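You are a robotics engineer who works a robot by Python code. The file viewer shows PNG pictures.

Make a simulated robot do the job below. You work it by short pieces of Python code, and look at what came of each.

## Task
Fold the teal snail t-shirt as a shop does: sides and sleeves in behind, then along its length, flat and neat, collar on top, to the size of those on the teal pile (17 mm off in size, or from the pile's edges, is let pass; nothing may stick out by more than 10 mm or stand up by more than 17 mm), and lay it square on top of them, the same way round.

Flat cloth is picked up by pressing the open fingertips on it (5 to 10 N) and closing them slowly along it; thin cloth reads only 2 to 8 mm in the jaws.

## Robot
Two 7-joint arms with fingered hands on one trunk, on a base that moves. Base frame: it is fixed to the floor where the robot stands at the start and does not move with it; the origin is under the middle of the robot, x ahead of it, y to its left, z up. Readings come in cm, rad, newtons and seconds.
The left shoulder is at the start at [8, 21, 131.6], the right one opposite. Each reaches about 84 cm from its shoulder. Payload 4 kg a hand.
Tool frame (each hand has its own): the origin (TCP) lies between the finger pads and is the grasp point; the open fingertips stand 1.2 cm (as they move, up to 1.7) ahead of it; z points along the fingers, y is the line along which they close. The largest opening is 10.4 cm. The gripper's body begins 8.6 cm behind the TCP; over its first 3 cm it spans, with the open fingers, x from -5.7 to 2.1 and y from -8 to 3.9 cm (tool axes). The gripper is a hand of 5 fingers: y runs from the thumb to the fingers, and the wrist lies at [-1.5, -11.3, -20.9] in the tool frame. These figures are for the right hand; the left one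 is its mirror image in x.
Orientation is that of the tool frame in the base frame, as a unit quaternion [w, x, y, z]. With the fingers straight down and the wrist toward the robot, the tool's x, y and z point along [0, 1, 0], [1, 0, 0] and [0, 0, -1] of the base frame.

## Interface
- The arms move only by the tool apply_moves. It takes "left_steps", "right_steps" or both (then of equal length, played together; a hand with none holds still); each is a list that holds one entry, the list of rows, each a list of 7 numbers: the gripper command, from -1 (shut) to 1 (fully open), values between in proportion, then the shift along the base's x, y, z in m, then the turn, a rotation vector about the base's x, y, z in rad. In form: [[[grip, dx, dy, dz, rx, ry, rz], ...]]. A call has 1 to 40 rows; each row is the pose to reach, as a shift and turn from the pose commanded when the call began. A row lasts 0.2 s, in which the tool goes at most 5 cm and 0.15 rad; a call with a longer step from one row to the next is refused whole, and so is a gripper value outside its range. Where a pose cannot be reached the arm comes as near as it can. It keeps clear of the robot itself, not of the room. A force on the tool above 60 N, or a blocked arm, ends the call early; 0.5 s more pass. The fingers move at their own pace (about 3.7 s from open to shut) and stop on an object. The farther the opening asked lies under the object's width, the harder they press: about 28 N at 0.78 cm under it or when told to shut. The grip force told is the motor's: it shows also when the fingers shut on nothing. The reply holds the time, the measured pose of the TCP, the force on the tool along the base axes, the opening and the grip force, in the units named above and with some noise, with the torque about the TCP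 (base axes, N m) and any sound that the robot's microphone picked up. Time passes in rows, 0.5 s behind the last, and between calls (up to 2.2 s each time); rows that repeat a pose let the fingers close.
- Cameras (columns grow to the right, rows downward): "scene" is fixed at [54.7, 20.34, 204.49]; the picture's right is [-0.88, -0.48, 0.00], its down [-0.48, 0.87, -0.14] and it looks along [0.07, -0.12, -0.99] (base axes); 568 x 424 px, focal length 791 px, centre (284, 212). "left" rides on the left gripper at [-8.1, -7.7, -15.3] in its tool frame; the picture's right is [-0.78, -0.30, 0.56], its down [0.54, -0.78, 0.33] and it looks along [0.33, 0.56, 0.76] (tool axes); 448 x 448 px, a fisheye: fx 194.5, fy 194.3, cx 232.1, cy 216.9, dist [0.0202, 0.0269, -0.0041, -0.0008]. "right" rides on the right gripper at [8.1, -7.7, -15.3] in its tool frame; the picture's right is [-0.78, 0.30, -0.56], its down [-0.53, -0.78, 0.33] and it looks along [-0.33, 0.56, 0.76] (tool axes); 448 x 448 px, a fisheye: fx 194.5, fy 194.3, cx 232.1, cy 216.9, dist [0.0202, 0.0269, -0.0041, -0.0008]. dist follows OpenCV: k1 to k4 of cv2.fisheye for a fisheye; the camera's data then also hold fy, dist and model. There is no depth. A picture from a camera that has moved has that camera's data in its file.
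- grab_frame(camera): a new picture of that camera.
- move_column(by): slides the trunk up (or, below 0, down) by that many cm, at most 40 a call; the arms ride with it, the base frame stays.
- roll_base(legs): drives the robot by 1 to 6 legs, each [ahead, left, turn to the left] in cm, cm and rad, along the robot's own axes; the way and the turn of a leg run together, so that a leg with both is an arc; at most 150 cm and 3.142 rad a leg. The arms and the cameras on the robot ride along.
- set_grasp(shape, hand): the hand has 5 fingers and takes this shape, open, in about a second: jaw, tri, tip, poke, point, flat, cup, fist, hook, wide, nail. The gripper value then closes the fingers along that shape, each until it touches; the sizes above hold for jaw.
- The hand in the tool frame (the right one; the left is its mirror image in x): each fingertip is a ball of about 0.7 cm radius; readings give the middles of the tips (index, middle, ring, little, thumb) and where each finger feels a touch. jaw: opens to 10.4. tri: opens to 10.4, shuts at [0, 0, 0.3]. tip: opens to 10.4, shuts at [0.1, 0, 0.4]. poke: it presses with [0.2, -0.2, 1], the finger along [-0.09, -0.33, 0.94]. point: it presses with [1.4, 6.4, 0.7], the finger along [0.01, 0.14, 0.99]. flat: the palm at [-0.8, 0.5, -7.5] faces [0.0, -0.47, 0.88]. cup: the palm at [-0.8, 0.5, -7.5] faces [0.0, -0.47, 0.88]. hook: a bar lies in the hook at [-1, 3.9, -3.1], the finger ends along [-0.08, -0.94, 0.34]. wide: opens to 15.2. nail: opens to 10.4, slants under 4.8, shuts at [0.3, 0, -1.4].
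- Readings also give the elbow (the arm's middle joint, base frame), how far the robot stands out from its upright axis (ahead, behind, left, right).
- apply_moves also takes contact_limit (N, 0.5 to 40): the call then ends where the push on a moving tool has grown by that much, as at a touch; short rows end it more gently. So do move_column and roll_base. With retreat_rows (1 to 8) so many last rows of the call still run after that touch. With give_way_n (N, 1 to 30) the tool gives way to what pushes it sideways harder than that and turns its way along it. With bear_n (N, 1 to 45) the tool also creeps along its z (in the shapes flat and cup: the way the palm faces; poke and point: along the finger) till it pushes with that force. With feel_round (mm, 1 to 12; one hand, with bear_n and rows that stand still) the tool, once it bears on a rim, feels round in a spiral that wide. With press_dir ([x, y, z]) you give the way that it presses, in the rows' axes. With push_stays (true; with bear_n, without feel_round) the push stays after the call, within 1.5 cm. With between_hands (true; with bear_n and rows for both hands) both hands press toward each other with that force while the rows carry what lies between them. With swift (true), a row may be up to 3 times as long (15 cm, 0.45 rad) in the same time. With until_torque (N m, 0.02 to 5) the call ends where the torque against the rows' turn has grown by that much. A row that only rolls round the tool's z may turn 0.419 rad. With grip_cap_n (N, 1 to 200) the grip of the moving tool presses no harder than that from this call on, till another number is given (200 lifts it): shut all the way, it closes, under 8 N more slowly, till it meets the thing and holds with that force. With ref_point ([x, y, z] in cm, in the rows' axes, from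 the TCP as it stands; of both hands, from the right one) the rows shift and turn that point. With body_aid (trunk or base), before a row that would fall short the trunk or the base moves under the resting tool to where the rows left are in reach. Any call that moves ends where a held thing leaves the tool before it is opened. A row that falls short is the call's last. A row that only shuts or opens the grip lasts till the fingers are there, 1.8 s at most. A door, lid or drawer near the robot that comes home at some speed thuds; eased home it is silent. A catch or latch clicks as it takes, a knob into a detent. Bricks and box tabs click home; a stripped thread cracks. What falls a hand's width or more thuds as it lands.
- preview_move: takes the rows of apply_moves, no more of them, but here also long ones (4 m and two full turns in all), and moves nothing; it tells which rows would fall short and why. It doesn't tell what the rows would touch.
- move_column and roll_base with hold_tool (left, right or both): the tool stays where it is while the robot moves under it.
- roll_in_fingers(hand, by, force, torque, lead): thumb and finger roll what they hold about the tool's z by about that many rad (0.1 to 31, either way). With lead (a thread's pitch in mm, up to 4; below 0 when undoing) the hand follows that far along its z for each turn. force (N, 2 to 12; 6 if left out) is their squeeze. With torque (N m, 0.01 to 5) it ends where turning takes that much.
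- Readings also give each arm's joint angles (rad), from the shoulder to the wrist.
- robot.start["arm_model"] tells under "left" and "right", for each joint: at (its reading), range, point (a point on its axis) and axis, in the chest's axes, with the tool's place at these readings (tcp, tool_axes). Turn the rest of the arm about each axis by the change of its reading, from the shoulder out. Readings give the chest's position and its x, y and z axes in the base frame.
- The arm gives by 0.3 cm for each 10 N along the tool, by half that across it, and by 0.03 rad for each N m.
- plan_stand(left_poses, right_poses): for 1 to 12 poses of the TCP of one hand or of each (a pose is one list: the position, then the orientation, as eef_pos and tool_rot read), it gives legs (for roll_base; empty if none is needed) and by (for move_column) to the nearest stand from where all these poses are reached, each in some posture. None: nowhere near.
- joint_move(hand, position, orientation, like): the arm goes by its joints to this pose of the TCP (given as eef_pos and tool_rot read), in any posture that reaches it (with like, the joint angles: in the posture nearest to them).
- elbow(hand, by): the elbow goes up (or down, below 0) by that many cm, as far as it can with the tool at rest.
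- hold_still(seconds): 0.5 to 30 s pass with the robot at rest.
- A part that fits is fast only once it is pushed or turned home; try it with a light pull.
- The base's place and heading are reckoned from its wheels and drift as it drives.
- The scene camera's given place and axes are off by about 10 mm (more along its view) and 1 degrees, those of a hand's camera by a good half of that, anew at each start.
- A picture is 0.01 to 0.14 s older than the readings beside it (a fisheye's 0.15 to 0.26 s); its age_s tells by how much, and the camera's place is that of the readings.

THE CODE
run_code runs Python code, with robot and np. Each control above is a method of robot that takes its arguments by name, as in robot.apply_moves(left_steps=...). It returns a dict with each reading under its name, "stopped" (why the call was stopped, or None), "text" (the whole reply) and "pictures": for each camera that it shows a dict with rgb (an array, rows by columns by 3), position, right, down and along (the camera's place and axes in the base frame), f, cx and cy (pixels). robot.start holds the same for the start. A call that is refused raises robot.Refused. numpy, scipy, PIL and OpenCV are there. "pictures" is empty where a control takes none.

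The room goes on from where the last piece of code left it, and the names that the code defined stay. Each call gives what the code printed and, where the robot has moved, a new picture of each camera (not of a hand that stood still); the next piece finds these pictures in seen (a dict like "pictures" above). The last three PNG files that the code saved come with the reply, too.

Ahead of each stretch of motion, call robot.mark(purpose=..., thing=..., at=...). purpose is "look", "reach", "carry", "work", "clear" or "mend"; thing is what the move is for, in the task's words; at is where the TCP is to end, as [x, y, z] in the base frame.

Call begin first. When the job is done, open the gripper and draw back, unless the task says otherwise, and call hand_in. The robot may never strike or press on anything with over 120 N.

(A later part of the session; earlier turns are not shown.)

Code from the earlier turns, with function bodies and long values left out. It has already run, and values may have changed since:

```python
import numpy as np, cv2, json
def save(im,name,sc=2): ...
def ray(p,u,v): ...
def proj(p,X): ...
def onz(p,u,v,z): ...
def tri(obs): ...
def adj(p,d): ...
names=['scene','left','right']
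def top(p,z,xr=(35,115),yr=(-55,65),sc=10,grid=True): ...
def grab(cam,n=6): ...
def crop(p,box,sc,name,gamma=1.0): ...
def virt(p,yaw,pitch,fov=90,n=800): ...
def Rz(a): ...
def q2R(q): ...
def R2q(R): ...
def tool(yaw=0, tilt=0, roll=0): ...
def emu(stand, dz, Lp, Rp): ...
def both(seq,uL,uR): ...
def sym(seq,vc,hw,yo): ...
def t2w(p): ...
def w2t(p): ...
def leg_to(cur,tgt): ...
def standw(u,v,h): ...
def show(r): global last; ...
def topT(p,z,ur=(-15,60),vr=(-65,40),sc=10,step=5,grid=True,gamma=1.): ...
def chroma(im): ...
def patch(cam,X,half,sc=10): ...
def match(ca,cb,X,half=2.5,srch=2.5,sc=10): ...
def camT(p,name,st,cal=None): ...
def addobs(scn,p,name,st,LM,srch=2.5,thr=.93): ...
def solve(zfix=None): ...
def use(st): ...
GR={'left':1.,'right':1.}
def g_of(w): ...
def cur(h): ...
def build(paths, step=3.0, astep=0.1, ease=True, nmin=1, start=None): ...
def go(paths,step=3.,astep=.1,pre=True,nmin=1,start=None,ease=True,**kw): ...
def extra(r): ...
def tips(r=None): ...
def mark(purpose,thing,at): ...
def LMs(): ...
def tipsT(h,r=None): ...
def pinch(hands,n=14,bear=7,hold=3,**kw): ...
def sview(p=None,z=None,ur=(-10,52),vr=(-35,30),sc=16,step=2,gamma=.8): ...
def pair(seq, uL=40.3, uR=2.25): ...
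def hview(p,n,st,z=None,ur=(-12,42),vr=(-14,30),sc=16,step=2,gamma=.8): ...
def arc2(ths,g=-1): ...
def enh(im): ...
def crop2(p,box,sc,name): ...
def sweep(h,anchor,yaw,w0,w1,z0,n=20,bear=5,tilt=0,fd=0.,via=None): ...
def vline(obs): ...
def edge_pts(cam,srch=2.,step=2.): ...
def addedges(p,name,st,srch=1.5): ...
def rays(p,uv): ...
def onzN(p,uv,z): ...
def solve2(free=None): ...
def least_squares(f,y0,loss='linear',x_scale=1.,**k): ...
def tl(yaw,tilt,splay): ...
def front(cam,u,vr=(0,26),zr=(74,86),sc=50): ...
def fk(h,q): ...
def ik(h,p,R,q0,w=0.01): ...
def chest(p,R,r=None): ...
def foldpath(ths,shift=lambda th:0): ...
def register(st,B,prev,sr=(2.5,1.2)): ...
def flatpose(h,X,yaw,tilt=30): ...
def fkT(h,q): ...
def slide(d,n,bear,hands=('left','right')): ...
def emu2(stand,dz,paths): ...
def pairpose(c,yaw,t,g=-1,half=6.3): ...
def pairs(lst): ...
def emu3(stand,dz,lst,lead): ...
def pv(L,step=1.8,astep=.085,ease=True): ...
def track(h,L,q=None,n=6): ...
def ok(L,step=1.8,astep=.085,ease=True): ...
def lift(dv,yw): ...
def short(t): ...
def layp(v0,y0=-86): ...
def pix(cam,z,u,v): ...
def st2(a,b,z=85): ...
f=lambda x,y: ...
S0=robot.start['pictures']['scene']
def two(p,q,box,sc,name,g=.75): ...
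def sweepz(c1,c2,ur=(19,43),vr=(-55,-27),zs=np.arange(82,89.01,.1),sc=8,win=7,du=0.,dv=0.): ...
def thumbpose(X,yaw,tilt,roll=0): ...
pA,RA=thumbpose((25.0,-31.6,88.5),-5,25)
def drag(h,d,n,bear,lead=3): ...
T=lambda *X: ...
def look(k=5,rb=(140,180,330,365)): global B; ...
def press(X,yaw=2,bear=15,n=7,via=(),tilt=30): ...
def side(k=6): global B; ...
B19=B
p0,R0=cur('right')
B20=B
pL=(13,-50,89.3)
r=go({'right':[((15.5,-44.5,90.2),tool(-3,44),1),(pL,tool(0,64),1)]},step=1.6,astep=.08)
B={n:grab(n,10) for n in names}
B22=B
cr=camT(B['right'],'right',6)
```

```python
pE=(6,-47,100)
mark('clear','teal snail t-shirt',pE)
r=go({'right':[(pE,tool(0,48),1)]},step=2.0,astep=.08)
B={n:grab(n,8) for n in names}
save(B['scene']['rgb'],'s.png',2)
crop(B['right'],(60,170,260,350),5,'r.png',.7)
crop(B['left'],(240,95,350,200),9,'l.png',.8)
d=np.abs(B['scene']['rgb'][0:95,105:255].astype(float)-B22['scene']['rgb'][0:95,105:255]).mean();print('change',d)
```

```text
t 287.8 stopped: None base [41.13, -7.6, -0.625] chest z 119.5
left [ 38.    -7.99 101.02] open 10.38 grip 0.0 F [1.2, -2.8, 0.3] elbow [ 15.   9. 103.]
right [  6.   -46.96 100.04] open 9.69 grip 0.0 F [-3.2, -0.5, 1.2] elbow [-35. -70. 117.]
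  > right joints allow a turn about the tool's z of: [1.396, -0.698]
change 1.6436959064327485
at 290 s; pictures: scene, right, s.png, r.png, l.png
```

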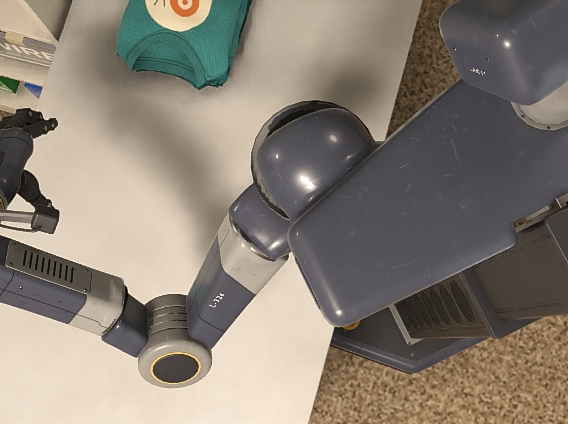

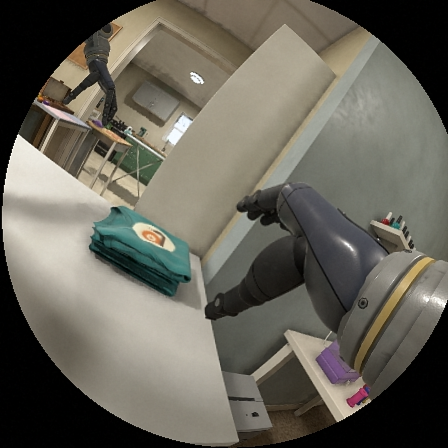

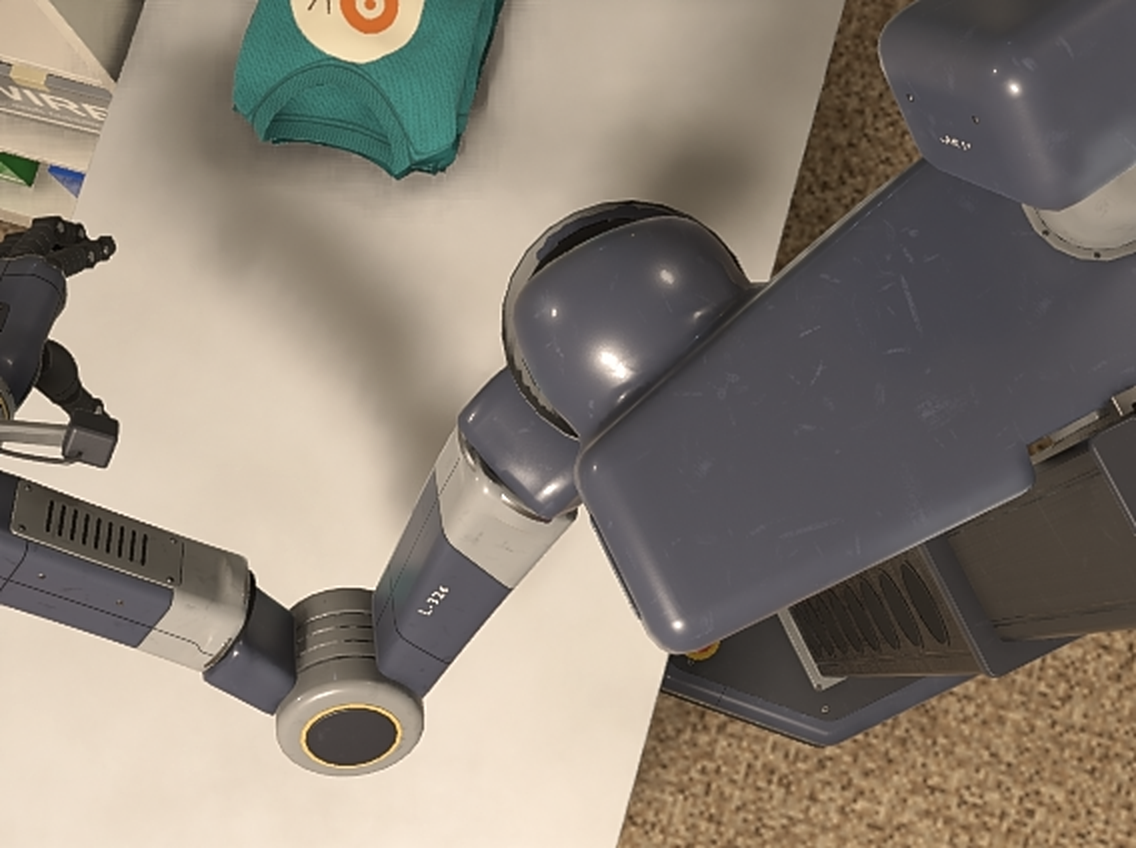

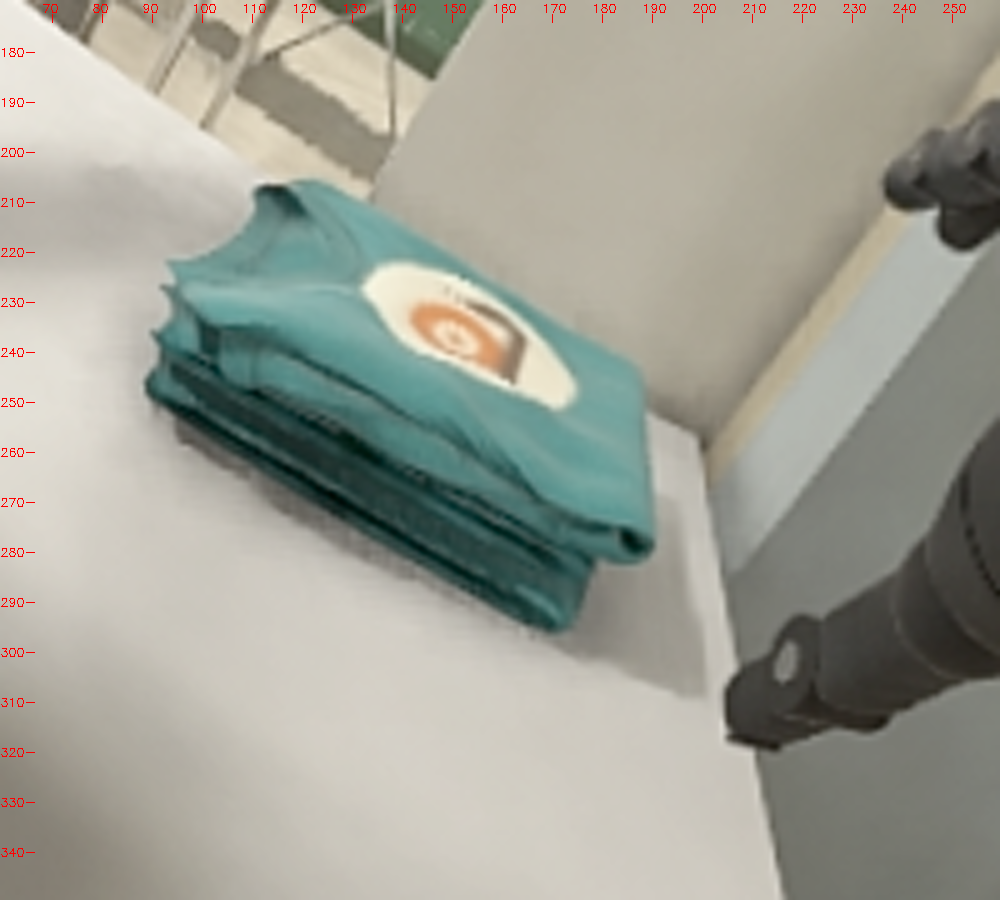

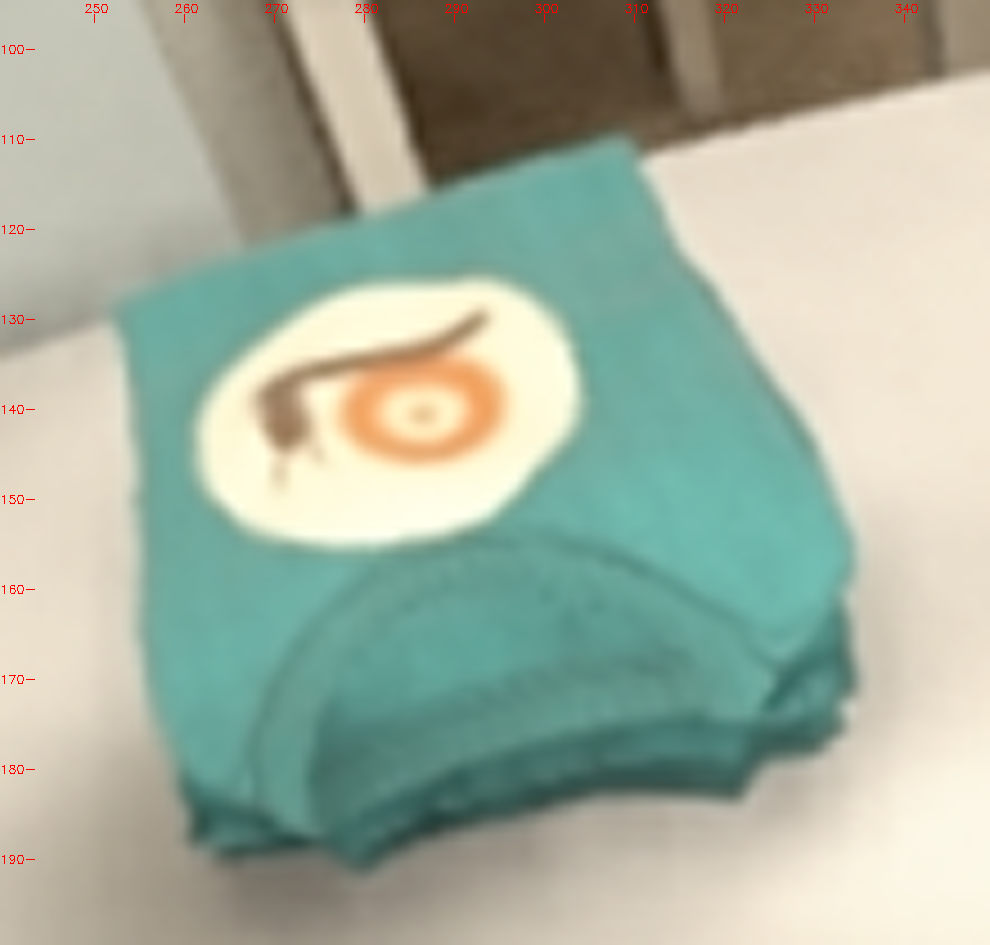

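Request:
hand_in()

```text
Handed in.
```

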